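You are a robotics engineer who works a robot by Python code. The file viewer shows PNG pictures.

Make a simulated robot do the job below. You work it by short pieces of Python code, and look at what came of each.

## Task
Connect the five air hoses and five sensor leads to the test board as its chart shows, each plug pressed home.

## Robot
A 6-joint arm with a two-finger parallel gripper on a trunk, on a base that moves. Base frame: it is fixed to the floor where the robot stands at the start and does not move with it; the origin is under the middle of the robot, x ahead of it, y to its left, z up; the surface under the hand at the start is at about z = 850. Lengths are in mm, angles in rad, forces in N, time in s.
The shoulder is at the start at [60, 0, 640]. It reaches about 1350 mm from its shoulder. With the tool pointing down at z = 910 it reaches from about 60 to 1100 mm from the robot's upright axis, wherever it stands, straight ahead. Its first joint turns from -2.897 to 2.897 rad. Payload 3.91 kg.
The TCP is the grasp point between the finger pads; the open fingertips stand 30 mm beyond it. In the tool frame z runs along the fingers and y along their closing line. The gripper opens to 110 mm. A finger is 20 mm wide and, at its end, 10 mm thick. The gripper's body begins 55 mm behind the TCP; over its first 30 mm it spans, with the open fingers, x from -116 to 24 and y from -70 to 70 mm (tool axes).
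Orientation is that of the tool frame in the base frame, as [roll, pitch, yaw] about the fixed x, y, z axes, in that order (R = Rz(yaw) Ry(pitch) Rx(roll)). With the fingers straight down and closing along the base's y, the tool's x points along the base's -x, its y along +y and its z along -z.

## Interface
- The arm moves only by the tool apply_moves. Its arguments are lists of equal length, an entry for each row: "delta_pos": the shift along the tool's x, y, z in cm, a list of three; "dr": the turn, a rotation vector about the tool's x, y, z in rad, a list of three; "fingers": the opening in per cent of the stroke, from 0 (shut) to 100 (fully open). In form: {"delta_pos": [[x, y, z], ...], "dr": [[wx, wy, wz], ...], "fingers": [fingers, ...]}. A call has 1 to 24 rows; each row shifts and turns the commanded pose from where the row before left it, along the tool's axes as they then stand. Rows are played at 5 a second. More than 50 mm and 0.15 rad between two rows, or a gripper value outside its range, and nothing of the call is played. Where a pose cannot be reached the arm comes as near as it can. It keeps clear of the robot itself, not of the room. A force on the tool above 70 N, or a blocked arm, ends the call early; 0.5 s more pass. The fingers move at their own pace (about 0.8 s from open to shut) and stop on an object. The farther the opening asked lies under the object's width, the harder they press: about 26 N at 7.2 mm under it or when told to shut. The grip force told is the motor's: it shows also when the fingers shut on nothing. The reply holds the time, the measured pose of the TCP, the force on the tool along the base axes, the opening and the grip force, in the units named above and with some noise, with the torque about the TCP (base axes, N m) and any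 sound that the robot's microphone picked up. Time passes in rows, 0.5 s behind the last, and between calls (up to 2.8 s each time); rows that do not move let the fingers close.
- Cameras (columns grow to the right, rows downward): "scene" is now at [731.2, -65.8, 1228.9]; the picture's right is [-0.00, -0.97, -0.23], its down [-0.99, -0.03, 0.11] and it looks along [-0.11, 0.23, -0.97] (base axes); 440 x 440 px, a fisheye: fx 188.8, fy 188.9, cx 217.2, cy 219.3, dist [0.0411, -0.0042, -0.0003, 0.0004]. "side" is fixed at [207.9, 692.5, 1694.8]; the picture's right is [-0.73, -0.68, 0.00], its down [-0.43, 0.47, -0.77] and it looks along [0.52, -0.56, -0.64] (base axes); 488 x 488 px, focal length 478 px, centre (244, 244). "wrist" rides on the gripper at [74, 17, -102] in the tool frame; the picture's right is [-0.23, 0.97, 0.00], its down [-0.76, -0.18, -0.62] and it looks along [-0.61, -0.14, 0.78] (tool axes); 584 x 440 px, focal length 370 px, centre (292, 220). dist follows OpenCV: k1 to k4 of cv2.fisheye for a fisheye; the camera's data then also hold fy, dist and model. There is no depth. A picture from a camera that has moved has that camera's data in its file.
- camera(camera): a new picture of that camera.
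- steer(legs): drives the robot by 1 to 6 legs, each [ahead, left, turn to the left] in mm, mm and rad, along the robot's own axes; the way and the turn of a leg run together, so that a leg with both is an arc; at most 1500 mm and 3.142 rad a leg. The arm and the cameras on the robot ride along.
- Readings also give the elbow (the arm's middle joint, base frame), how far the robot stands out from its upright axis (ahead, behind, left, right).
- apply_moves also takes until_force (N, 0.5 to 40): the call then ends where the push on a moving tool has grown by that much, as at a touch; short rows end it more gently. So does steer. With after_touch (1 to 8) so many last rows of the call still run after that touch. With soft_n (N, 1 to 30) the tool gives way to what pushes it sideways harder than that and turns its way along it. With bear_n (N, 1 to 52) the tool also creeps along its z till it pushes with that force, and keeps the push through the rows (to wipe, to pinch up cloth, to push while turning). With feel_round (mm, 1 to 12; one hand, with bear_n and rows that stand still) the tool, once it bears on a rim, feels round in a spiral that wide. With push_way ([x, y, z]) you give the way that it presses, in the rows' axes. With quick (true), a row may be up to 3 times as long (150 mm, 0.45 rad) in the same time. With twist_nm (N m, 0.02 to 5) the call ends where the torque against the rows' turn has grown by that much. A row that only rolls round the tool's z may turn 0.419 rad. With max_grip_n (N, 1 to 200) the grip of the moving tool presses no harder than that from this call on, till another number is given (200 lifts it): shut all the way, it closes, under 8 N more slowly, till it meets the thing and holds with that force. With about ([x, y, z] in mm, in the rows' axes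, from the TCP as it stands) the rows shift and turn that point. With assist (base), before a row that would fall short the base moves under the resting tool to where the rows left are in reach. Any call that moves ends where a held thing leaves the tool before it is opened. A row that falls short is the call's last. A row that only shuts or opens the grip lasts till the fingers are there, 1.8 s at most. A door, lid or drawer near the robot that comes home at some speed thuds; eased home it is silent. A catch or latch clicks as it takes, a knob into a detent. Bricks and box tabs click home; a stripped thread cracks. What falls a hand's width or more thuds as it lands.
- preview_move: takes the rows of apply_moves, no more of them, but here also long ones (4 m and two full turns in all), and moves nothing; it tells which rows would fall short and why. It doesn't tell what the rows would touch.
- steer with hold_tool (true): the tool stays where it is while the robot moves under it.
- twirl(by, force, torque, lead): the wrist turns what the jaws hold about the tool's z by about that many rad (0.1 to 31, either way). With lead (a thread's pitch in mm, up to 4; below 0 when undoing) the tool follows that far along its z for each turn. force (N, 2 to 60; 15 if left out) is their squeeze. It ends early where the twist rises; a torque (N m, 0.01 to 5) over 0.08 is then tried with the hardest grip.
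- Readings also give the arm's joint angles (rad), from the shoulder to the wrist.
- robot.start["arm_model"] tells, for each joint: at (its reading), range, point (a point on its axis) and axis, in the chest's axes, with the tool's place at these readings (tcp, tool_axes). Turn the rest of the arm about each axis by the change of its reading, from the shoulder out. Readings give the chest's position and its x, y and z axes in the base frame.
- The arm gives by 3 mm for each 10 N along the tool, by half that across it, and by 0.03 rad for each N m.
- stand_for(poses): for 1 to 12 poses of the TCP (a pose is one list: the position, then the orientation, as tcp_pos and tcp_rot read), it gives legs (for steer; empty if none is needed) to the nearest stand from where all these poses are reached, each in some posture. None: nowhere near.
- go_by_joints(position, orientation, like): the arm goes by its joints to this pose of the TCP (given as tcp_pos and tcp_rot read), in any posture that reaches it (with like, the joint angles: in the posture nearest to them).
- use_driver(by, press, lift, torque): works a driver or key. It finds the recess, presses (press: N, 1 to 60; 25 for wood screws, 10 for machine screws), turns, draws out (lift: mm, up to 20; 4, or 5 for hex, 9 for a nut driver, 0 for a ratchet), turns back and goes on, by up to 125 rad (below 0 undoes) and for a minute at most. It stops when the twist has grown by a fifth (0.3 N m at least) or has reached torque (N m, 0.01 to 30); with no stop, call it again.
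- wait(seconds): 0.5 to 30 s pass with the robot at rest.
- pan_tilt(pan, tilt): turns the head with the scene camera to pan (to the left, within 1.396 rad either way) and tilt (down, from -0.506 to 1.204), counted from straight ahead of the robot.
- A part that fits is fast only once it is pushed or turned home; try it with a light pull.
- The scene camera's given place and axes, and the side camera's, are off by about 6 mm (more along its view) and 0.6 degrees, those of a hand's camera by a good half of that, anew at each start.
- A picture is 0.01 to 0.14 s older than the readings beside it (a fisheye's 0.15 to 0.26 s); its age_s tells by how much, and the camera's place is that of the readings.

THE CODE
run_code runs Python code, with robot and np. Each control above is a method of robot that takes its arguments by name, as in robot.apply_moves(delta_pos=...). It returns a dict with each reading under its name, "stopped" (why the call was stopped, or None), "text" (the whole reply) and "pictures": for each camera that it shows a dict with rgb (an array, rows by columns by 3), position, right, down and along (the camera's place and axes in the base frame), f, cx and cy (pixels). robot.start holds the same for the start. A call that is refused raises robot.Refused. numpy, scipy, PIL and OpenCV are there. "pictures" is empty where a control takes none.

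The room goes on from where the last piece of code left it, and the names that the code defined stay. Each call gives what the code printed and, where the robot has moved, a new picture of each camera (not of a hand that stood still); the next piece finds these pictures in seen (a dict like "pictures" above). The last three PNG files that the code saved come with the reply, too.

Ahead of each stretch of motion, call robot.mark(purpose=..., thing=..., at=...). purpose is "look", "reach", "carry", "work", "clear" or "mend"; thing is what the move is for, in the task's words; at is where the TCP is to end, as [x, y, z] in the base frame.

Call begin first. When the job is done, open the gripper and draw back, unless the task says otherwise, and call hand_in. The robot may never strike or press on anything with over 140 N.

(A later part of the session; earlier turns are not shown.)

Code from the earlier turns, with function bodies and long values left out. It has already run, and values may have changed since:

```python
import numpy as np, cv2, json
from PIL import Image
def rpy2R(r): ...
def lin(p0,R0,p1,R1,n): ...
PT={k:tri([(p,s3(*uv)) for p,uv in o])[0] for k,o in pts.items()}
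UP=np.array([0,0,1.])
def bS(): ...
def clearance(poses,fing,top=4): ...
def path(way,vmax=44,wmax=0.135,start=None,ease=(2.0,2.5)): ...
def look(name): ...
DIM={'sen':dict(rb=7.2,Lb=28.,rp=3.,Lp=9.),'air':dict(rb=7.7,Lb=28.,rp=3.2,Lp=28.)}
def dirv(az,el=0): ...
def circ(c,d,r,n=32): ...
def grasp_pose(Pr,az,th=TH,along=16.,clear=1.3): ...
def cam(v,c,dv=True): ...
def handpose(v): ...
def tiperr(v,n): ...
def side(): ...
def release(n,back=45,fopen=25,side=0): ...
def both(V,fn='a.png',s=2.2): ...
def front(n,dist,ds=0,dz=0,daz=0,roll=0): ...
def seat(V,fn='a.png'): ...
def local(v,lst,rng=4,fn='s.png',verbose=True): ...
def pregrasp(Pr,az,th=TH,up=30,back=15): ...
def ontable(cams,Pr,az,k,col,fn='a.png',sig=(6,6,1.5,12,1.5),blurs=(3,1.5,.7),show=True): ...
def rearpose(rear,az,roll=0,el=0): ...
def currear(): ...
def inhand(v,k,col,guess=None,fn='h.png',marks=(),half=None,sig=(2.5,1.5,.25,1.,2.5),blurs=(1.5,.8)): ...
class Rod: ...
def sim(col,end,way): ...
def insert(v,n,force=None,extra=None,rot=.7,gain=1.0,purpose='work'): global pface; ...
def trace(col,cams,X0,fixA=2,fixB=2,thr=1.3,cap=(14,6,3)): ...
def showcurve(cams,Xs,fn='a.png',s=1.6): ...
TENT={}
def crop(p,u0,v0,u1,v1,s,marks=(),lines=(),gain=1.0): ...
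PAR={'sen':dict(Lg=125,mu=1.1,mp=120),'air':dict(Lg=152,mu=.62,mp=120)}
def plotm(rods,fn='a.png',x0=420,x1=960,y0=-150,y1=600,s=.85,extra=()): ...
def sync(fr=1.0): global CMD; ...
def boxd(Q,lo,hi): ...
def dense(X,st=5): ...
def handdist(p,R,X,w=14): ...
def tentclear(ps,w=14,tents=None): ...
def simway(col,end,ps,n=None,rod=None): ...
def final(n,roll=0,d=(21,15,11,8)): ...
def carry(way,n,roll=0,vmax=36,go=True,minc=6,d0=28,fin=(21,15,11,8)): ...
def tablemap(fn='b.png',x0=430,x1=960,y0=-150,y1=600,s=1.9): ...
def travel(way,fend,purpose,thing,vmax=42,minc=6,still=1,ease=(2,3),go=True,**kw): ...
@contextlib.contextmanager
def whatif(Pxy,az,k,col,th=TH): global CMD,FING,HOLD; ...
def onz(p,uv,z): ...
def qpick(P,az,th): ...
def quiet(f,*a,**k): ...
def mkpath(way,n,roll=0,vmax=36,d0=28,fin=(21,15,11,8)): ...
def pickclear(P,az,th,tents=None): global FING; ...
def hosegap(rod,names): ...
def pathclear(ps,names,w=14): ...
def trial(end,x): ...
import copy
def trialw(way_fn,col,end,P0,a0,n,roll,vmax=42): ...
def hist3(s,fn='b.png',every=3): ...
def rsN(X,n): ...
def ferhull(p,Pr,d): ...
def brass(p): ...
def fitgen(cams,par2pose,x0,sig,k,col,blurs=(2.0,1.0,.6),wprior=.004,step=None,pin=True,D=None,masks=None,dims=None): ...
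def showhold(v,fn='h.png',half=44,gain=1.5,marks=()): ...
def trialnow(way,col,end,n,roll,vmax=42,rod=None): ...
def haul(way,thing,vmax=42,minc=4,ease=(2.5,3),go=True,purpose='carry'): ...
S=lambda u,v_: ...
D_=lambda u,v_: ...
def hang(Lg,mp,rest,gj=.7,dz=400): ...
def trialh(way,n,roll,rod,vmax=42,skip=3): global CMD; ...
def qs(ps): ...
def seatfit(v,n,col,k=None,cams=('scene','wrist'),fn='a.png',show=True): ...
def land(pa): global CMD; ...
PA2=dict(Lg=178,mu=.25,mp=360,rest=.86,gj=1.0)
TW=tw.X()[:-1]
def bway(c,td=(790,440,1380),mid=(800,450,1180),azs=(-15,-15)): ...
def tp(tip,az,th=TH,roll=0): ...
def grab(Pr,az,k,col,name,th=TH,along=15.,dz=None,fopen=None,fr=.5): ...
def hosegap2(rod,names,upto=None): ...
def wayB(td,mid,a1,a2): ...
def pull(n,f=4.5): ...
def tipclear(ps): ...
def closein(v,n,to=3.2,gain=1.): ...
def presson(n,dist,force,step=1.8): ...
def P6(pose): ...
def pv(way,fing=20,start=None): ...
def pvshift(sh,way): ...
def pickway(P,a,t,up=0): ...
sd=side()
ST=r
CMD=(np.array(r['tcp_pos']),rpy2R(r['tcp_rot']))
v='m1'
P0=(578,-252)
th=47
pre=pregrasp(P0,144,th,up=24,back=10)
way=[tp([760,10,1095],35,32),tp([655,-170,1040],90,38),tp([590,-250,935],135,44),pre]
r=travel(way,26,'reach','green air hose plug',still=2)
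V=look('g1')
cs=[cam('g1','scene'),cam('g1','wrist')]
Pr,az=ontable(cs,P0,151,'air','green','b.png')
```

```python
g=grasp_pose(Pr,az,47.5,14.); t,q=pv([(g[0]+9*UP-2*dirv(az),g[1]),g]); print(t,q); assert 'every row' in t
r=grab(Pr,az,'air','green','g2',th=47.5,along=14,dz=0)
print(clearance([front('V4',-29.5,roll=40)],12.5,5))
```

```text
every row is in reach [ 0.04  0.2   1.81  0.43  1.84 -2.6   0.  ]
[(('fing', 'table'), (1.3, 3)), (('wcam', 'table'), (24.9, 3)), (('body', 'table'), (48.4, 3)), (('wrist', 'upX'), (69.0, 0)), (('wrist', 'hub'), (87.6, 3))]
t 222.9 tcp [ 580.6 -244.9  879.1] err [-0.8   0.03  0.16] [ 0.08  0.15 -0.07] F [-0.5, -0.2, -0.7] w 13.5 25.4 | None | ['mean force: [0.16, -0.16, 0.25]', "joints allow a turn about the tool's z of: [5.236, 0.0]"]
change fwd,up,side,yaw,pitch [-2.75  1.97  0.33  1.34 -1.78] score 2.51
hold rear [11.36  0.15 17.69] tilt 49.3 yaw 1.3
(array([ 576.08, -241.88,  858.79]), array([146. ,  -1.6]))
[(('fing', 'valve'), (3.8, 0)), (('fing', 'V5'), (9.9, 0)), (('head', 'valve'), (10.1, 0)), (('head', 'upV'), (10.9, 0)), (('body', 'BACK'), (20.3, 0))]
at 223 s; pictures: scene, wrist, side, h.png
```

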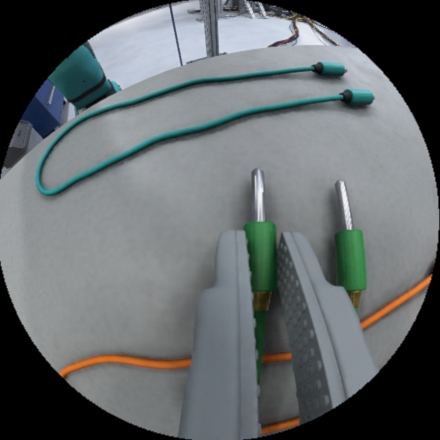

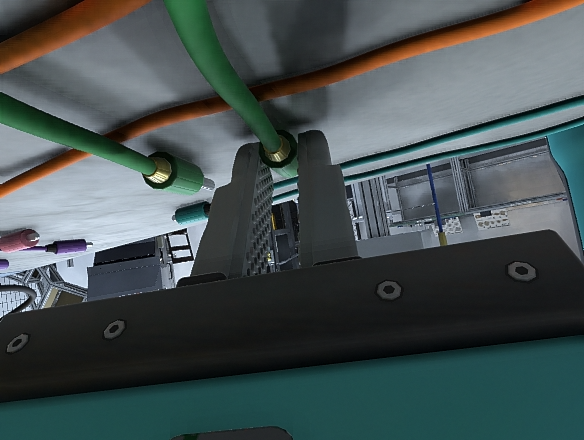

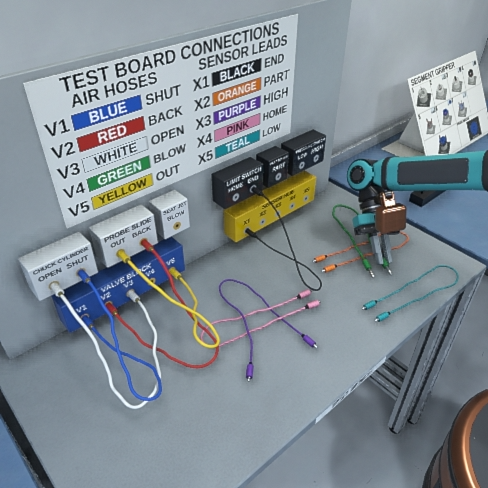

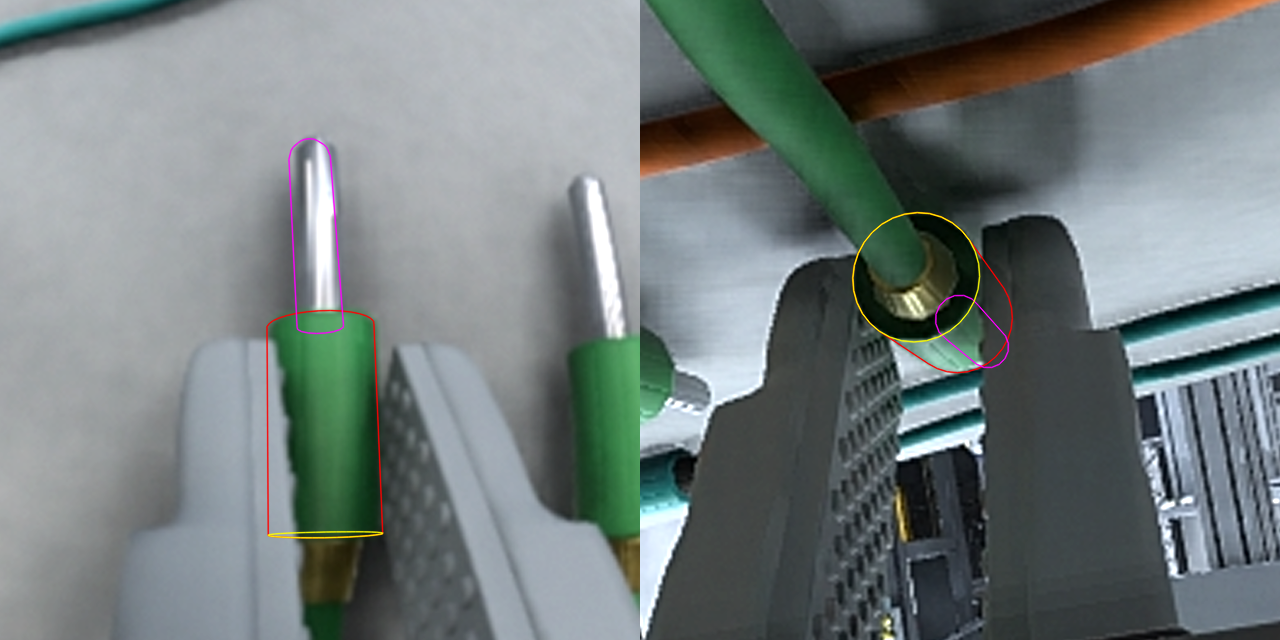

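```python
c=currear(); PAR['air']=PA2
def wayG(td,mid,a1,a2,low):
    return [rearpose(c+[2,0,35],138),rearpose([570,-225,1080],112),rearpose([560,-190,1300],85,0,10),rearpose([575,-100,1450],60,0,20),rearpose([610,60,1490],48,0,22),rearpose([td[0]-45,td[1]-15,1440],a1,0,20),rearpose(td,a1,0,18),rearpose(mid,a2,5,5),rearpose(low,10,28),front('V4',38,ds=-34,dz=36,daz=2,roll=38)]
rods=[]
for a in [([700,190,1350],[760,185,1160],45,38,[795,185,1030]),([670,190,1350],[740,185,1160],35,28,[790,185,1030]),([680,180,1350],[750,180,1160],55,45,[795,185,1030])]:
    ps=mkpath(wayG(*a),'V4',40,vmax=42); s=simway('green',1,ps,'V4'); s.ps=ps; rods.append(s); P,a_=s.loose(); print(len(ps),'loose',P.round(0),round(a_),'touch',[X[-1].round(0) for X in s.hist[22:] if X[-1,2]<860][0]); print(hosegap2(s,['black','yellow']))
quiet(plotm,rods,'a.png',y0=-400,y1=350); hist3(rods[0],every=3); tentclear(rods[0].ps); Q=qs(rods[0].ps); print(Q[:,2].min(),Q[-14:].round(2))
print([X[-1].round(0).tolist() for X in rods[0].hist[::3]])
```

```text
44 loose [799.  75. 852.] -38 touch [690.  96. 853.]
{'black': '. . . . . . . . . . . . . . . . . . . . . . . . . . . . . . . . . . . . . . . . . . . . . .', 'yellow': '. . . . . . . . . . . . . . . . . . . . . . . . . . . . . . . . . . . . . 34 5 22 23 24 24 25 33 33'}
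43 loose [767.  50. 852.] -50 touch [645. 100. 852.]
{'black': '. . . . . . . . . . . . . . . . . . . . . . . . . . . . . . . . . . . . . . . . . . . . .', 'yellow': '. . . . . . . . . . . . . . . . . . . . . . . . . . . . . . . . . . . . 34 5 23 23 24 25 25 32 32'}
44 loose [804.  79. 852.] -36 touch [688.  84. 851.]
{'black': '. . . . . . . . . . . . . . . . . . . . . . . . . . . . . . . . . . . . . . . . . . . . . .', 'yellow': '. . . . . . . . . . . . . . . . . . . . . . . . . . . . . . . . . . . . . 35 5 22 23 24 24 25 32 32'}
red . . . . . . . . . . . . . . . . . . . . . . . . . . . . . . . . . . . . 38f 34f 20f 10f 8b 4b 1b -1b
yellow . . . . . . . . . . . . . . . . . . . . . . . . . . . . . . . . . . . . . 19f 1f -5c -7c -8c -9c -9c
white . . . . . . . . . . . . . . . . . . . . . . . . . . . . . . . . . . . . . . . 37f 36f 35f 35f 35f
0.8843793742817365 [[-0.55  0.21  1.29  0.19  0.71 -0.12  0.  ]
 [-0.55  0.22  1.34  0.17  0.66  0.01  0.  ]
 [-0.55  0.23  1.37  0.13  0.62  0.17  0.  ]
 [-0.55  0.24  1.4   0.08  0.57  0.33  0.  ]
 [-0.56  0.24  1.44  0.02  0.52  0.52  0.  ]
 [-0.57  0.25  1.49 -0.08  0.46  0.73  0.  ]
 [-0.59  0.26  1.54 -0.29  0.38  1.07  0.  ]
 [-0.62  0.29  1.57 -0.61  0.33  1.49  0.  ]
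 [-0.65  0.34  1.57 -0.82  0.31  1.77  0.  ]
 [-0.66  0.37  1.55 -0.88  0.31  1.85  0.  ]
 [-0.65  0.38  1.54 -0.86  0.31  1.82  0.  ]
 [-0.65  0.39  1.53 -0.85  0.31  1.8   0.  ]
 [-0.64  0.39  1.52 -0.83  0.31  1.79  0.  ]
 [-0.64  0.39  1.52 -0.83  0.31  1.78  0.  ]]
[[581.0, -200.0, 851.0], [588.0, -171.0, 851.0], [596.0, -160.0, 849.0], [611.0, -180.0, 851.0], [596.0, -266.0, 886.0], [582.0, -195.0, 980.0], [590.0, -78.0, 1015.0], [615.0, 38.0, 1003.0], [664.0, 95.0, 920.0], [692.0, 95.0, 850.0], [771.0, 77.0, 848.0], [819.0, 64.0, 848.0], [823.0, 60.0, 852.0], [822.0, 60.0, 851.0], [821.0, 60.0, 851.0], [820.0, 59.0, 851.0]]
at 223 s; pictures: a.png, b.png
```

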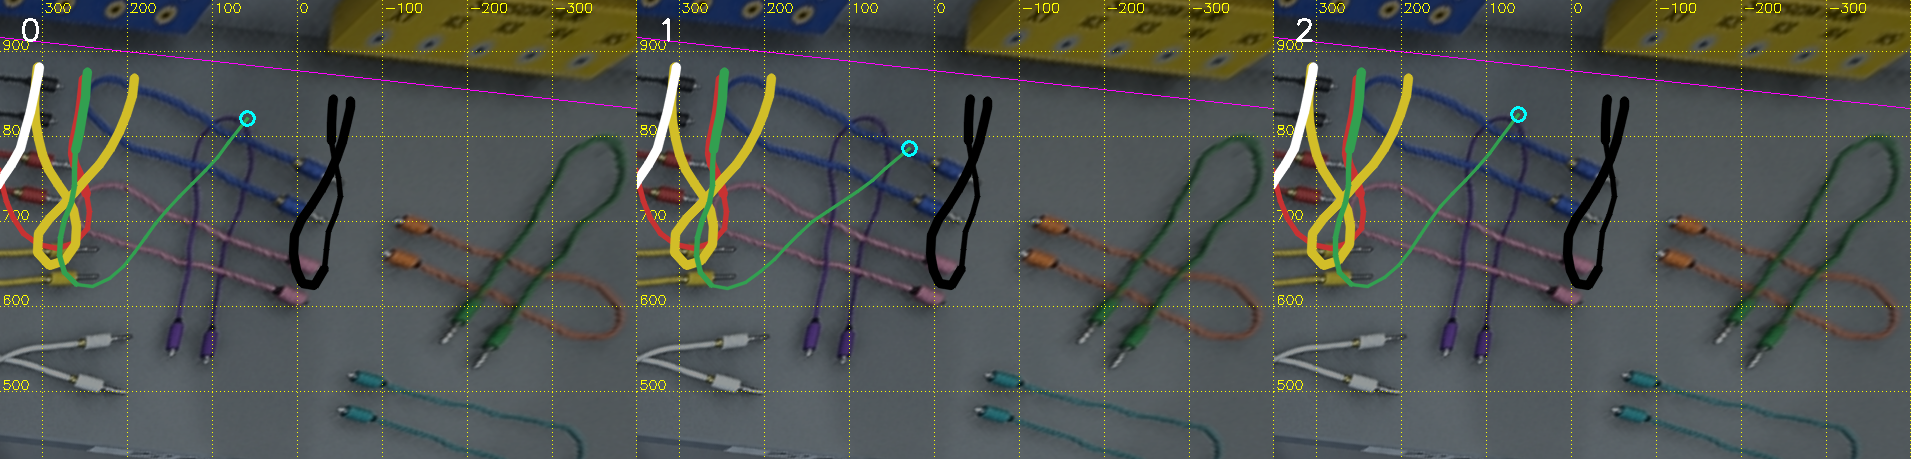

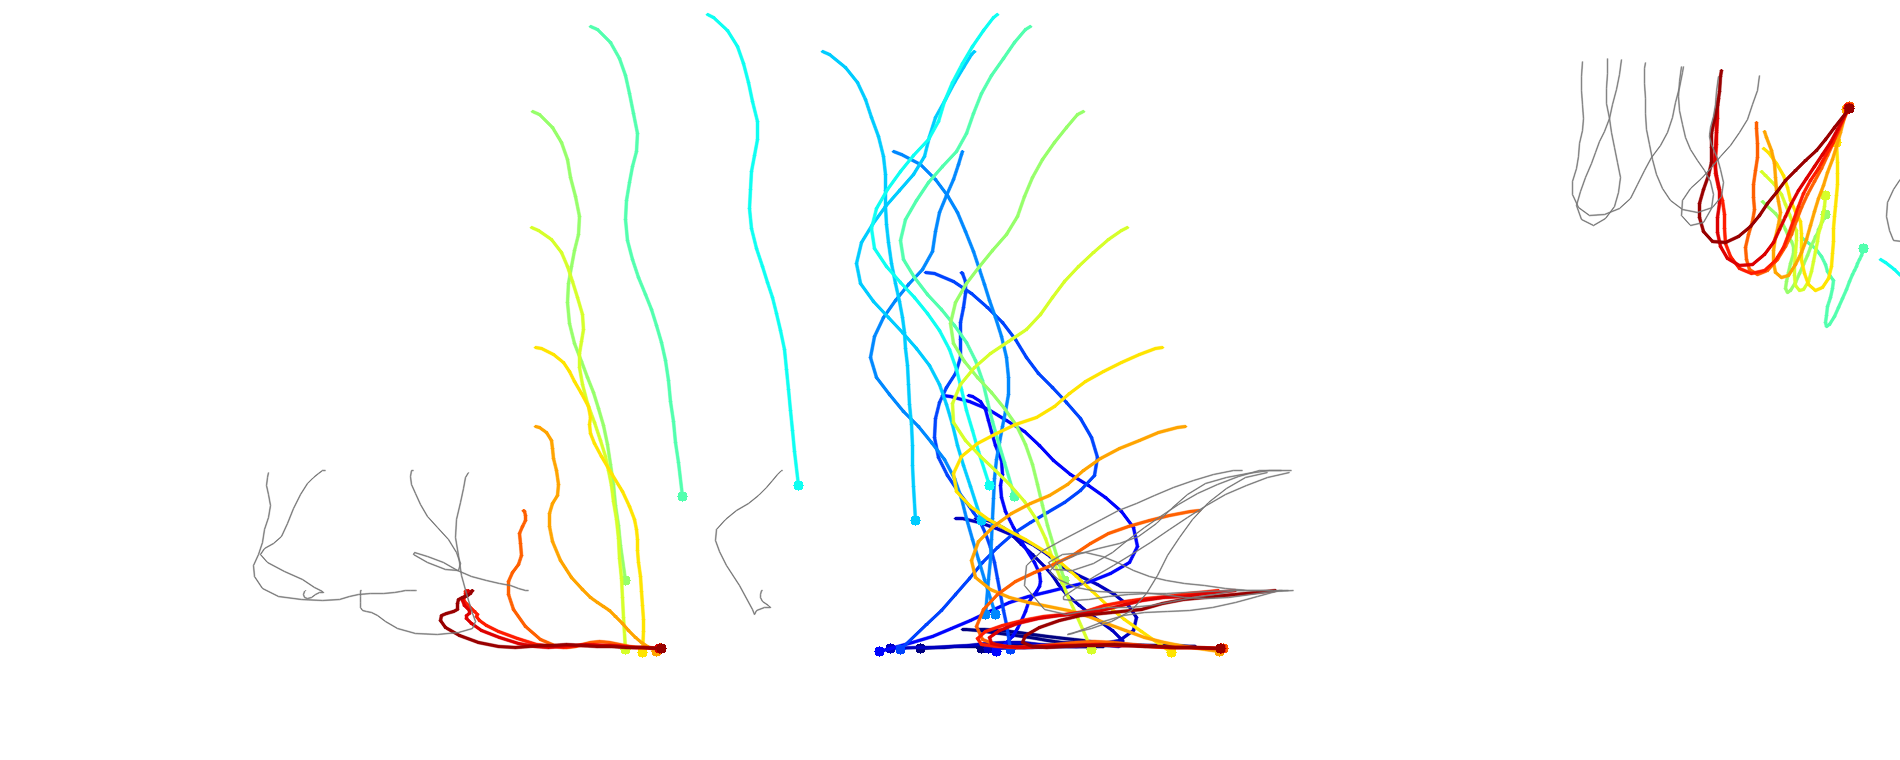

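```python
wG=wayG([720,195,1350],[765,188,1160],45,38,[795,185,1030])
w1=[wG[0],wG[1],rearpose([564,-208,1190],99,0,4)]
w2=wG[2:7]+[rearpose([752,190,1215],41,3,9)]
ps2=path(w2,start=w1[-1],vmax=46,ease=(3,2)); print(len(ps2))
print(pv(w1+w2+wG[7:]+[front('V4',8,roll=40)],0))
r=haul(w1,'green air hose to V4',vmax=44,ease=(2.5,2))
r=haul(w2,'green air hose to V4',vmax=46,ease=(3,2))
V=look('g3'); tablemap('b.png',430,950,-400,350,1.9)
```

```text
20
('every row is in reach', array([-0.64,  0.39,  1.52, -0.83,  0.31,  1.78,  0.  ]))
10 rows [(('fing', 'table'), (12.5, 0)), (('wcam', 'table'), (34.2, 0)), (('body', 'table'), (58.6, 0))] every row is in reach
t 225.5 tcp [ 566.4 -213.9 1209.8] err [1.22 1.4  0.12] [-0.04 -0.09  0.13] F [-0.2, -0.1, -1.5] w 13.4 25.5 | None | ["joints allow a turn about the tool's z of: [4.363, -1.047]"]
20 rows [(('fing', 'board'), (163.8, 19)), (('head', 'board'), (167.4, 19)), (('body', 'board'), (167.4, 19))] every row is in reach
t 231.6 tcp [ 744.8  187.  1235.3] err [-1.07  3.78  1.37] [-0.15 -0.5   0.06] F [0.3, 0.6, 0.8] w 13.5 25.5 | None | ["joints allow a turn about the tool's z of: [3.142, -2.793]"]
at 232 s; pictures: scene, wrist, side, b.png
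```

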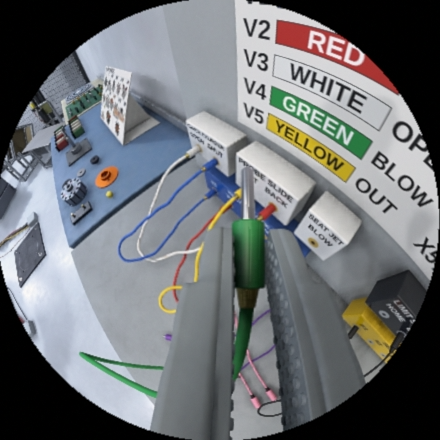

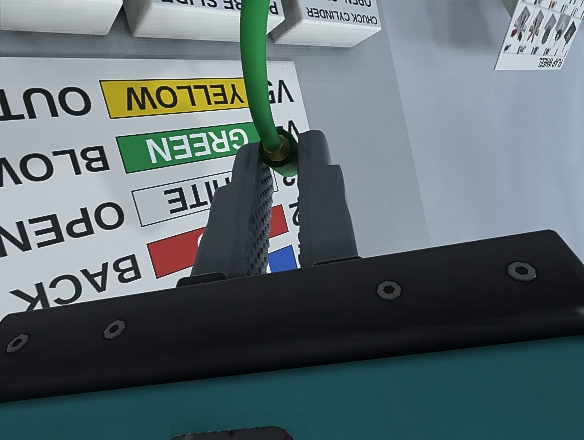

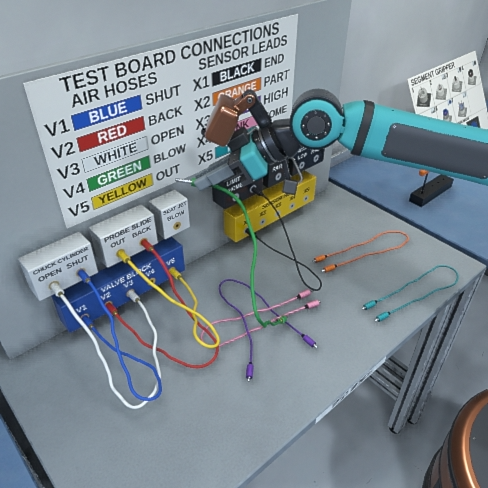

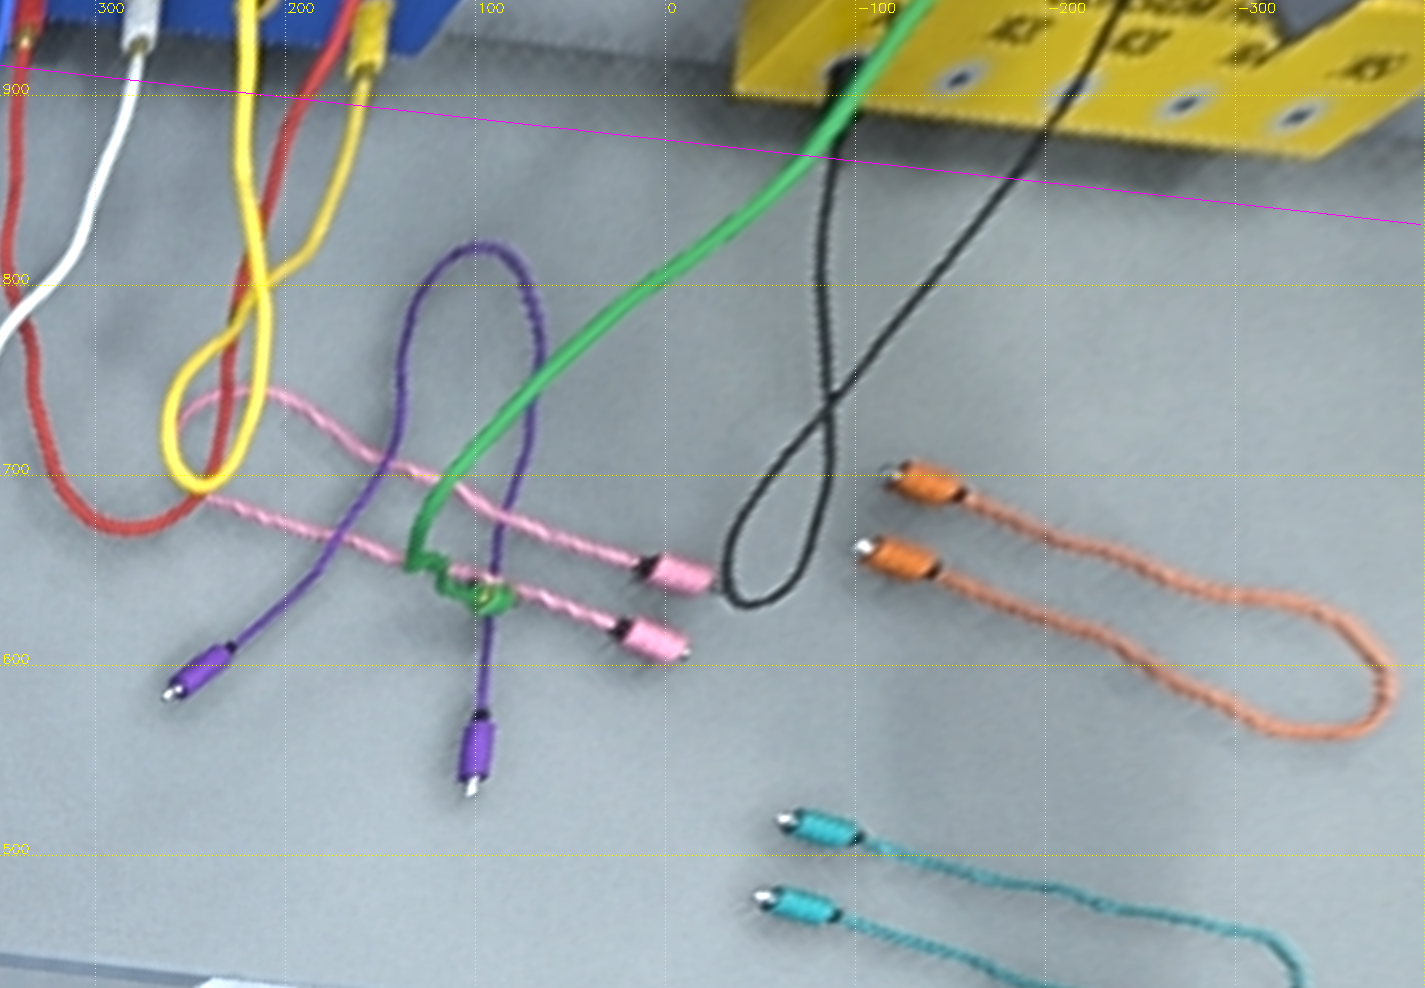

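```python
sd=side(); sc_=cam('g3','scene')
Image.fromarray(np.hstack([crop(sd,235,280,335,360,10),crop(sc_,70,300,270,440,5.715)[:800]])).save('a.png')
for u in [(283,320),(288,318)]: print(onz(sd,u,852))
```

```text
[636.49  88.28 852.  ]
[631.89  75.85 852.  ]
at 232 s; pictures: none, as the robot has not moved
```

```python
A=crop(sd,235,280,335,360,10); B=crop(sc_,70,300,270,440,5)
Image.fromarray(A).save('c.png'); Image.fromarray(B).save('d.png'); print(A.shape,B.shape)
```

```text
(800, 1000, 3) (700, 1000, 3)
at 232 s; pictures: c.png, d.png
```

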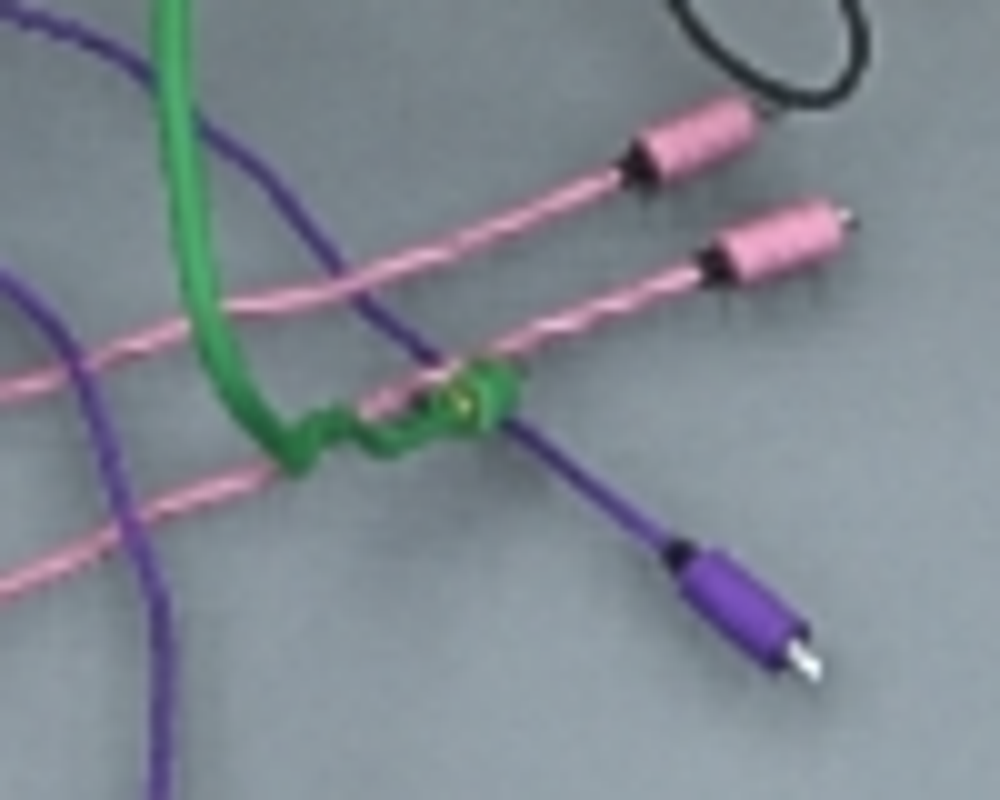

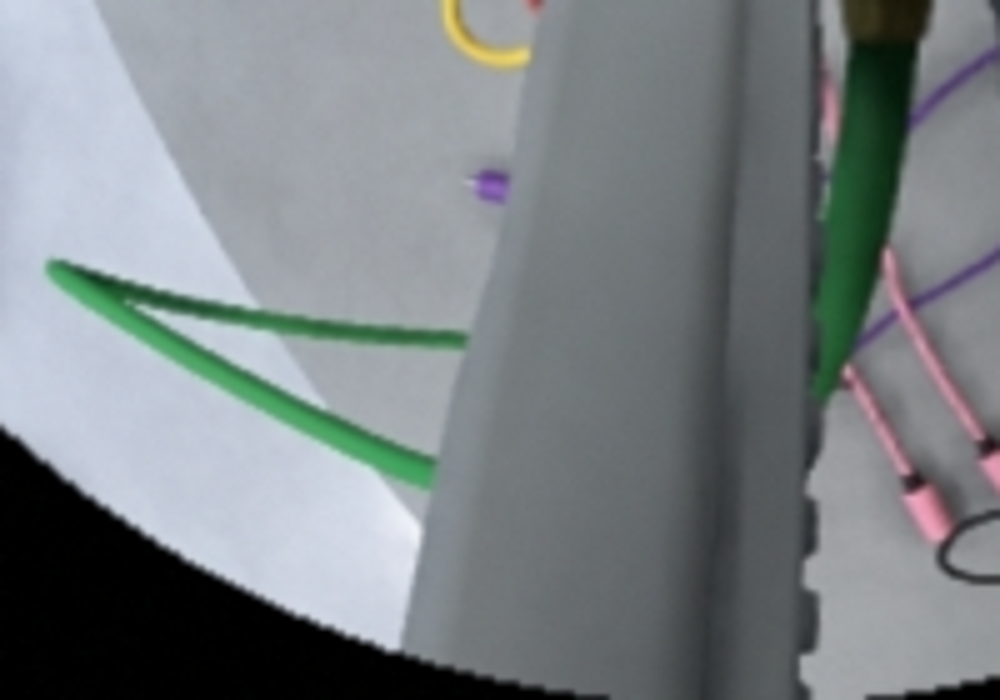

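```python
s0=Rod('green',1,**PA2); s0.carry([(570,-225,1080,112),(560,-190,1300,85),(600,150,1500,45)],ds=25,da=8)
def movesim(s,rears):
    for (P,a,ro,el) in rears:
        R0=s.R[0].copy(); p0=s.p0.copy(); Rt=rearpose(P,a,ro,el)[1]@RREL
        for p,R in lin(p0,R0,np.array(P,float),Rt,int(np.linalg.norm(P-p0)/9)+4): s.step(p,R)
RREL=rearpose([0,0,0],s0.az,0,0)[1].T@s0.R[0]
movesim(s0,[(np.array([640,175,1420]),45,0,18)]); t=s0.X()[-1]; print(t)
s0.mu=1.5; movesim(s0,[(np.array([640+632-t[0],175+76-t[1],1420]),45,0,18),(np.array([640+632-t[0],175+76-t[1],1330]),45,0,18),(currear(),41,3,9)]); print(s0.X()[-1])
rods=[]
for mu in (.25,.6,1.2):
  for w in ([rearpose([775,180,1110],26,14,3),rearpose([797,182,1020],10,28),front('V4',38,ds=-34,dz=36,daz=2,roll=38)],):
    s0.mu=mu; rods.append(trialnow(w,'green',1,'V4',40,vmax=36,rod=s0)); print(hosegap2(rods[-1],['yellow','red']))
quiet(plotm,rods,'a.png',y0=-200,y1=500); hist3(rods[1],every=2)
Image.fromarray(crop(sd,150,150,350,400,4,marks=s0.X())).save('c.png')
```

```text
[611.54  84.44 954.72]
[636.47  76.77 847.32]
16 rows; loose [742.  39. 852.] -59 hand-tent 38 hose-yellow 7 tip ymax 68.0 xmin 654.0 zmax 852.0
{'yellow': '. . . . . . . . . 23 7 21 22 22 23 23 31 31', 'red': '. . . . . . . . . 35 8 6 7 8 9 9 14 14'}
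16 rows; loose [634.  96. 852.] -84 hand-tent 38 hose-yellow 5 tip ymax 77.0 xmin 637.0 zmax 852.0
{'yellow': '. . . . . . 40 9 5 12 13 28 30 32 33 34 . .', 'red': '. . . . . . . . . 25 4 18 20 22 22 21 10 10'}
16 rows; loose [630. 101. 852.] -79 hand-tent 38 hose-yellow 6 tip ymax 77.0 xmin 635.0 zmax 852.0
{'yellow': '. . . . . . . 13 6 12 13 28 31 33 34 35 . .', 'red': '. . . . . . . . . 25 4 18 21 22 21 20 9 9'}
at 232 s; pictures: a.png, b.png, c.png
```

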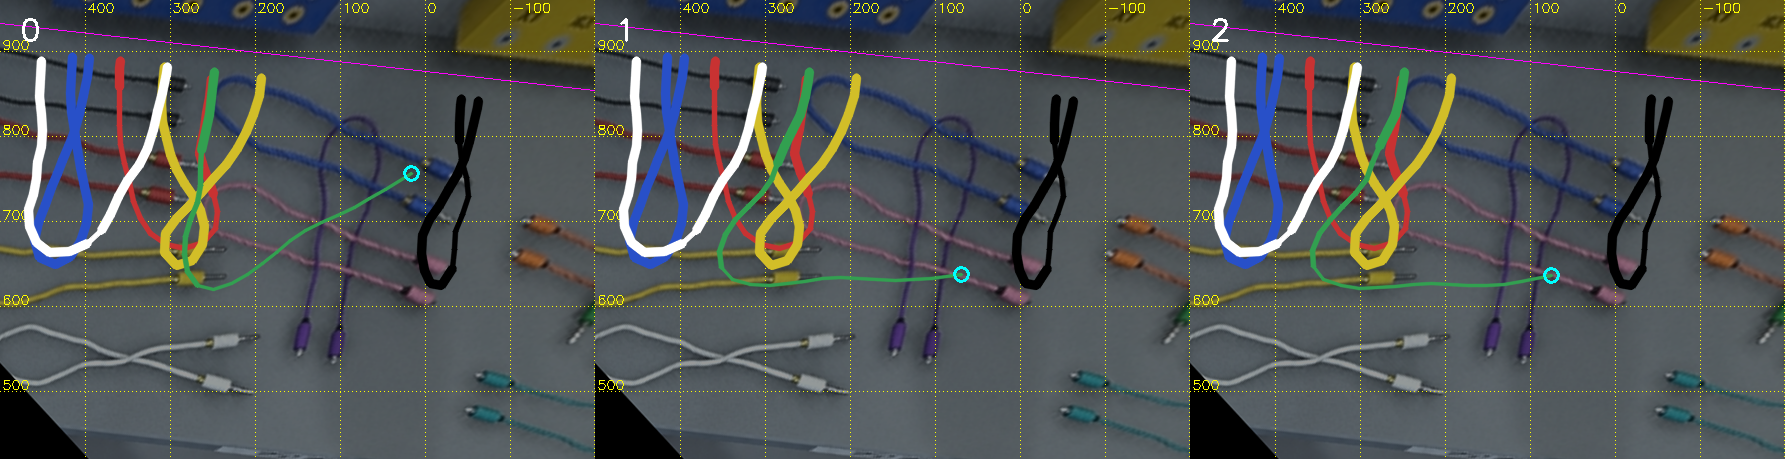

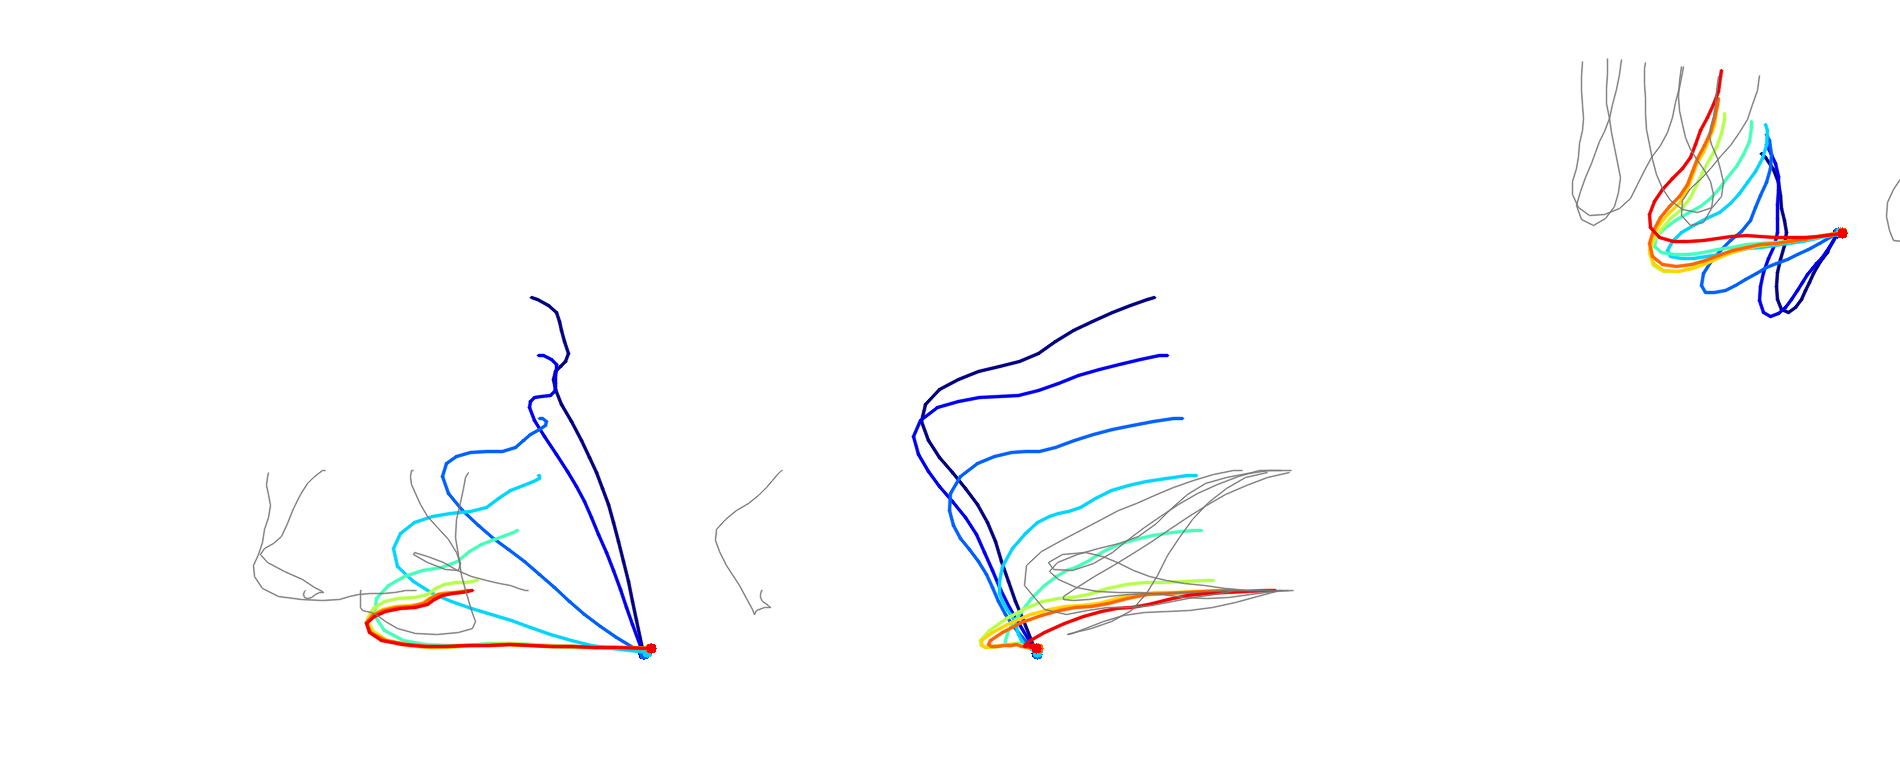

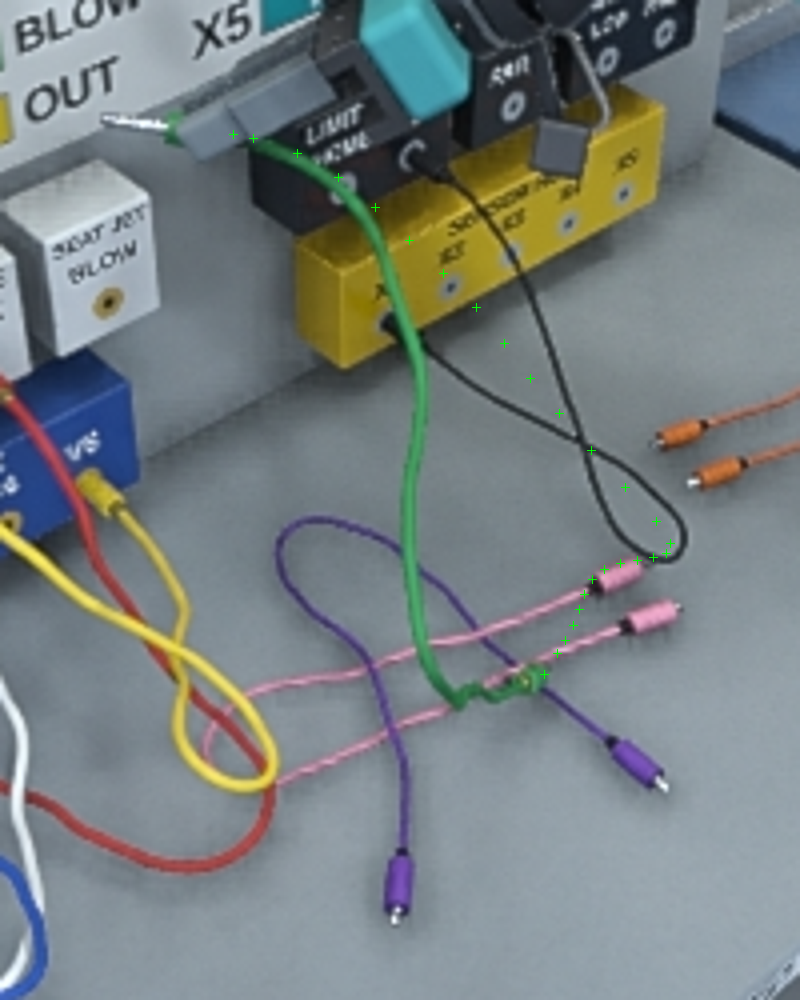

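```python
w=[rearpose([775,165,1110],47,8,3),rearpose([796,165,1012],36,22),rearpose([808,195,964],12,34),front('V4',36,ds=-24,dz=26,daz=3,roll=39)]
s0.mu=.5; s=trialnow(w,'green',1,'V4',40,vmax=36,rod=s0); print(hosegap2(s,['yellow','red'])); print(qs(s.ps)[:,3:6].round(2).T)
r=carry(w,'V4',40)
v='g4'; V=look(v)
local(v,[('scene','V4'),('wrist','V4'),('wrist','BLOW'),('scene','BLOW')])
print(inhand(v,'air','green',marks=[PT['V4']],half=48,sig=(1.5,1,.25,1,1.))); print(tiperr(v,'V4'))
```

```text
18 rows; loose [634.  87. 852.] -85 hand-tent 25 hose-yellow 5 tip ymax 79.0 xmin 636.0 zmax 852.0
{'yellow': '. . . . . . . . . . 5 10 10 27 29 31 32 33 . .', 'red': '. . . . . . . . . . . 30 2 17 19 21 22 22 11 11'}
[[ 0.28  0.36  0.44  0.51  0.57  0.61  0.63  0.61  0.53  0.36  0.04 -0.45 -0.8  -0.88 -0.86 -0.84 -0.83 -0.82]
 [ 0.74  0.76  0.77  0.77  0.75  0.71  0.63  0.53  0.44  0.35  0.28  0.27  0.3   0.31  0.31  0.3   0.3   0.3 ]
 [-0.26 -0.35 -0.43 -0.48 -0.47 -0.41 -0.31 -0.18  0.02  0.3   0.73  1.32  1.75  1.84  1.82  1.8   1.79  1.78]]
18 rows [(('fing', 'V5'), (25.3, 17)), (('fing', 'V3'), (34.3, 17)), (('head', 'BACK'), (35.9, 17))] every row is in reach
red . . . . . . . . . . . 35f 18f 10f 8b 4b 1b -1b
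yellow . . . . . . . . . . 25f 9f 2f -5c -7c -8c -9c -9c
white . . . . . . . . . . . . . 37f 36f 35f 35f 35f
t 236.1 tcp [830.  241.6 925.8] err [-1.33  2.17  0.77] [-0.43 -0.03  0.37] F [0.1, -0.5, 0.9] w 13.5 26.3 | None | ["joints allow a turn about the tool's z of: [1.222, -4.712]"]
local g4 [('s', 'V4')] dv [-0.26 -0.5  -0.53] [-0.  0. -0.] dh [-0.02 -0.03 -0.03] res px [0.0, 0.0]
change fwd,up,side,yaw,pitch [-0.21 -0.41  0.04 -0.41 -1.15] score 2.79
hold rear [11.69  0.1  17.7 ] tilt 50.4 yaw -0.4
(array([836.86, 253.39, 909.53]), array([-6.6, -1.9]))
[-10.08   1.29  -1.99]
at 236 s; pictures: scene, wrist, side, s.png, h.png
```

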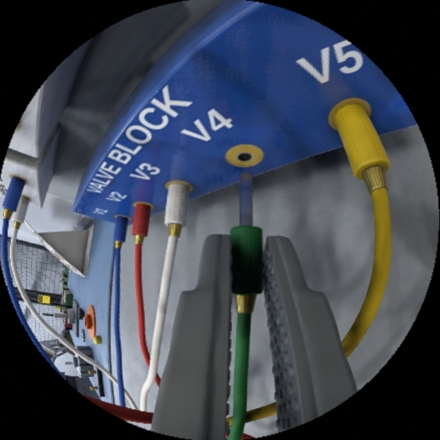

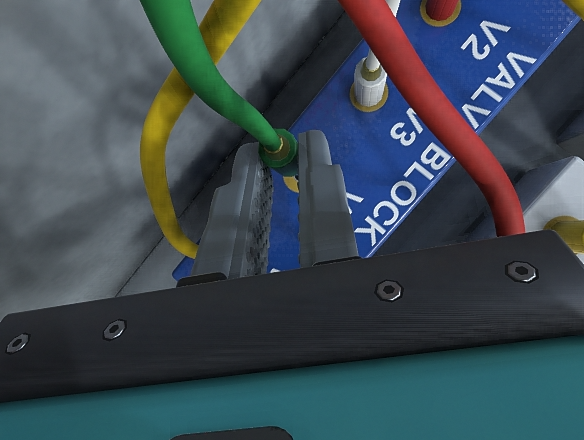

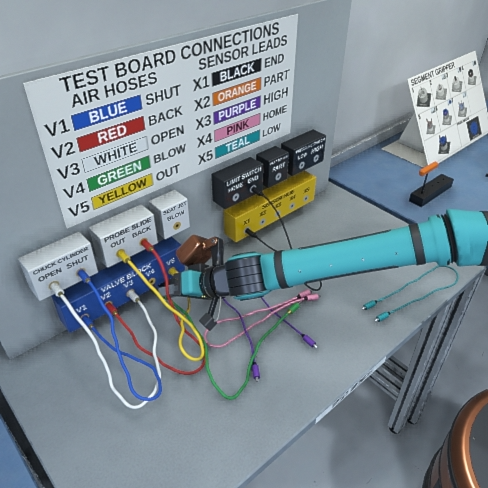

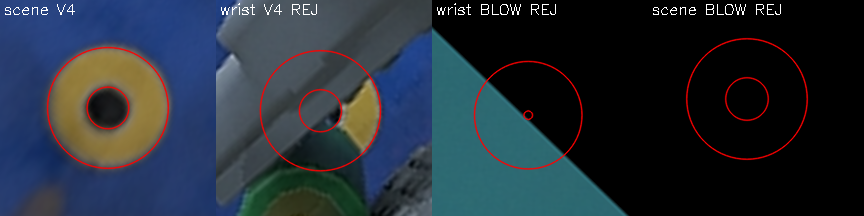

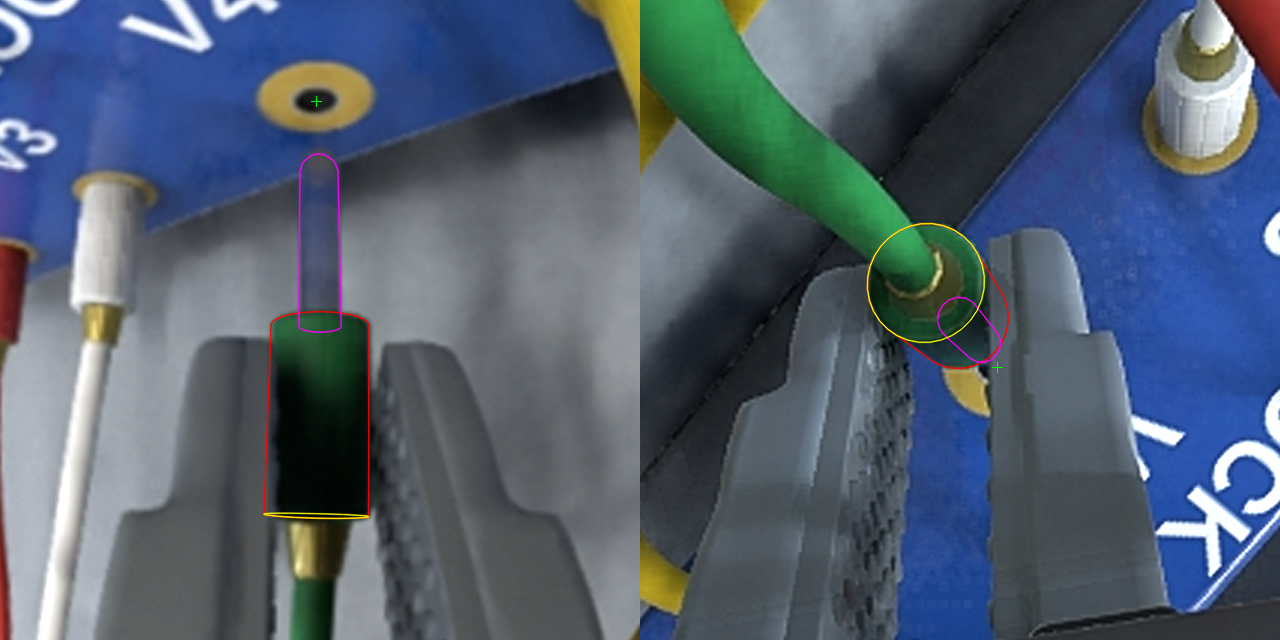

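```python
Hnew=copy.deepcopy(HOLD)
def wcrop(v,gain=2.5,gam=.6):
    p=cam(v,'wrist'); H=handpose(v); P_=H['p']+H['R']@HOLD['r']; d_=H['R']@HOLD['d']; D=DIM[HOLD['k']]
    q=dict(p); q['rgb']=(255*(p['rgb']/255.)**gam).astype('u1')
    c_=lambda X:np.r_[X,X[:1]]
    return crop(q,245,115,315,195,9,lines=[c_(circ(P_,d_,D['rb'])),c_(circ(P_+D['Lb']*d_,d_,D['rb']))]),crop(q,245,115,315,195,9)
a,b=wcrop('g4'); a2,b2=wcrop('g2')
Image.fromarray(np.vstack([np.hstack([a,b]),np.hstack([a2,b2])])).save('c.png')
```

```text
at 236 s; pictures: c.png
```

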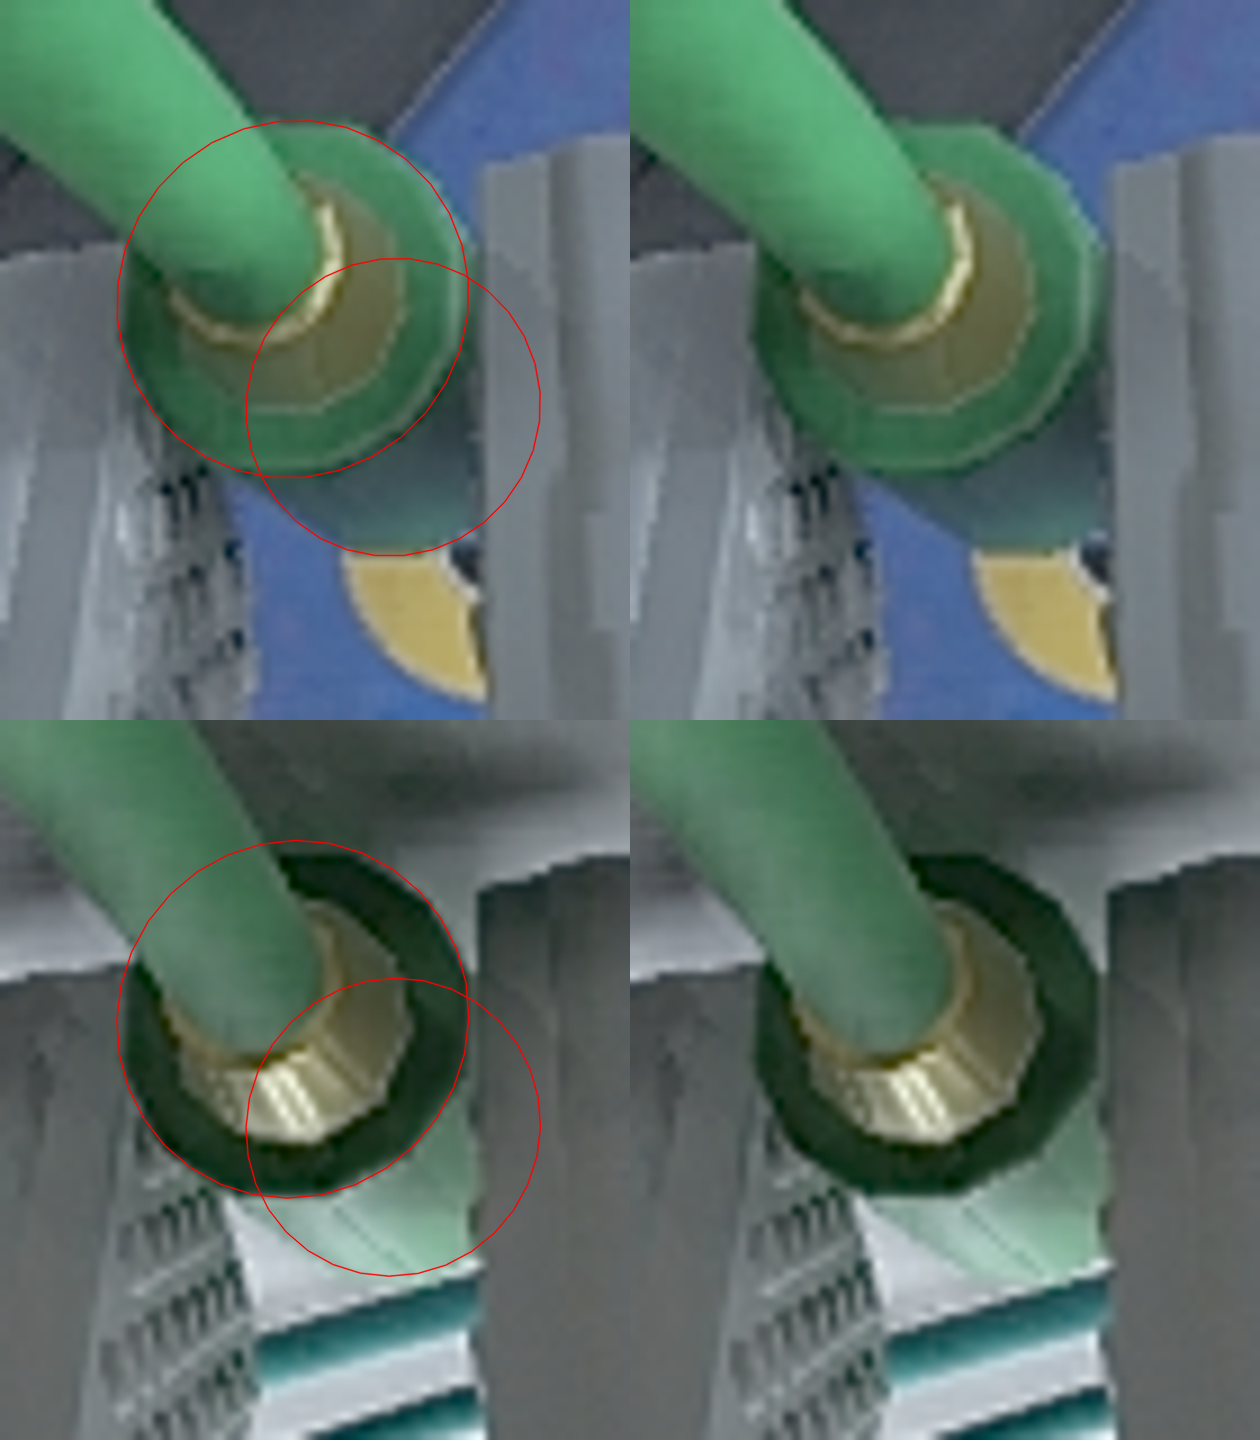

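```python
r,dep=insert(v,'V4',gain=.85,force=19)
if 'snap' in r['text']: pull('V4')
V=look('g5'); seat(V); tablemap('b.png',430,950,-200,450,1.9)
```

```text
err [-10.08   1.09  -1.69] turn [-0.15 -1.34  0.17] 14 rows
t 239.3 tcp [869.3 235.5 925.5] err [-5.5   0.17 -0.51] [0.26 0.45 0.1 ] F [-17.3, 0.5, -3.2] w 13.5 26.0 | None | ["joints allow a turn about the tool's z of: [1.222, -4.712]", 'heard: snap']
depth [30.01 -0.44 -0.51] of 29.5
t 241.2 tcp [869.1 235.9 925.2] err [11.62 -0.91 -0.3 ] [-0.04 -0.51 -0.28] F [1.9, -1.2, -2.1] w 13.5 26.6 | stopped in row 7: the force on the tool changed by as much as was asked; the commanded pose now lies on the row's line, as far along as the tool got | ["joints allow a turn about the tool's z of: [1.222, -4.712]", "stopped in row 7: the force on the tool changed by as much as was asked; the commanded pose now lies on the row's line, as far along as the tool got"]
pull: moved [-0.24  0.38 -0.3 ] force along n -17.2 -> 2.0
at 241 s; pictures: scene, wrist, side, a.png, b.png
```

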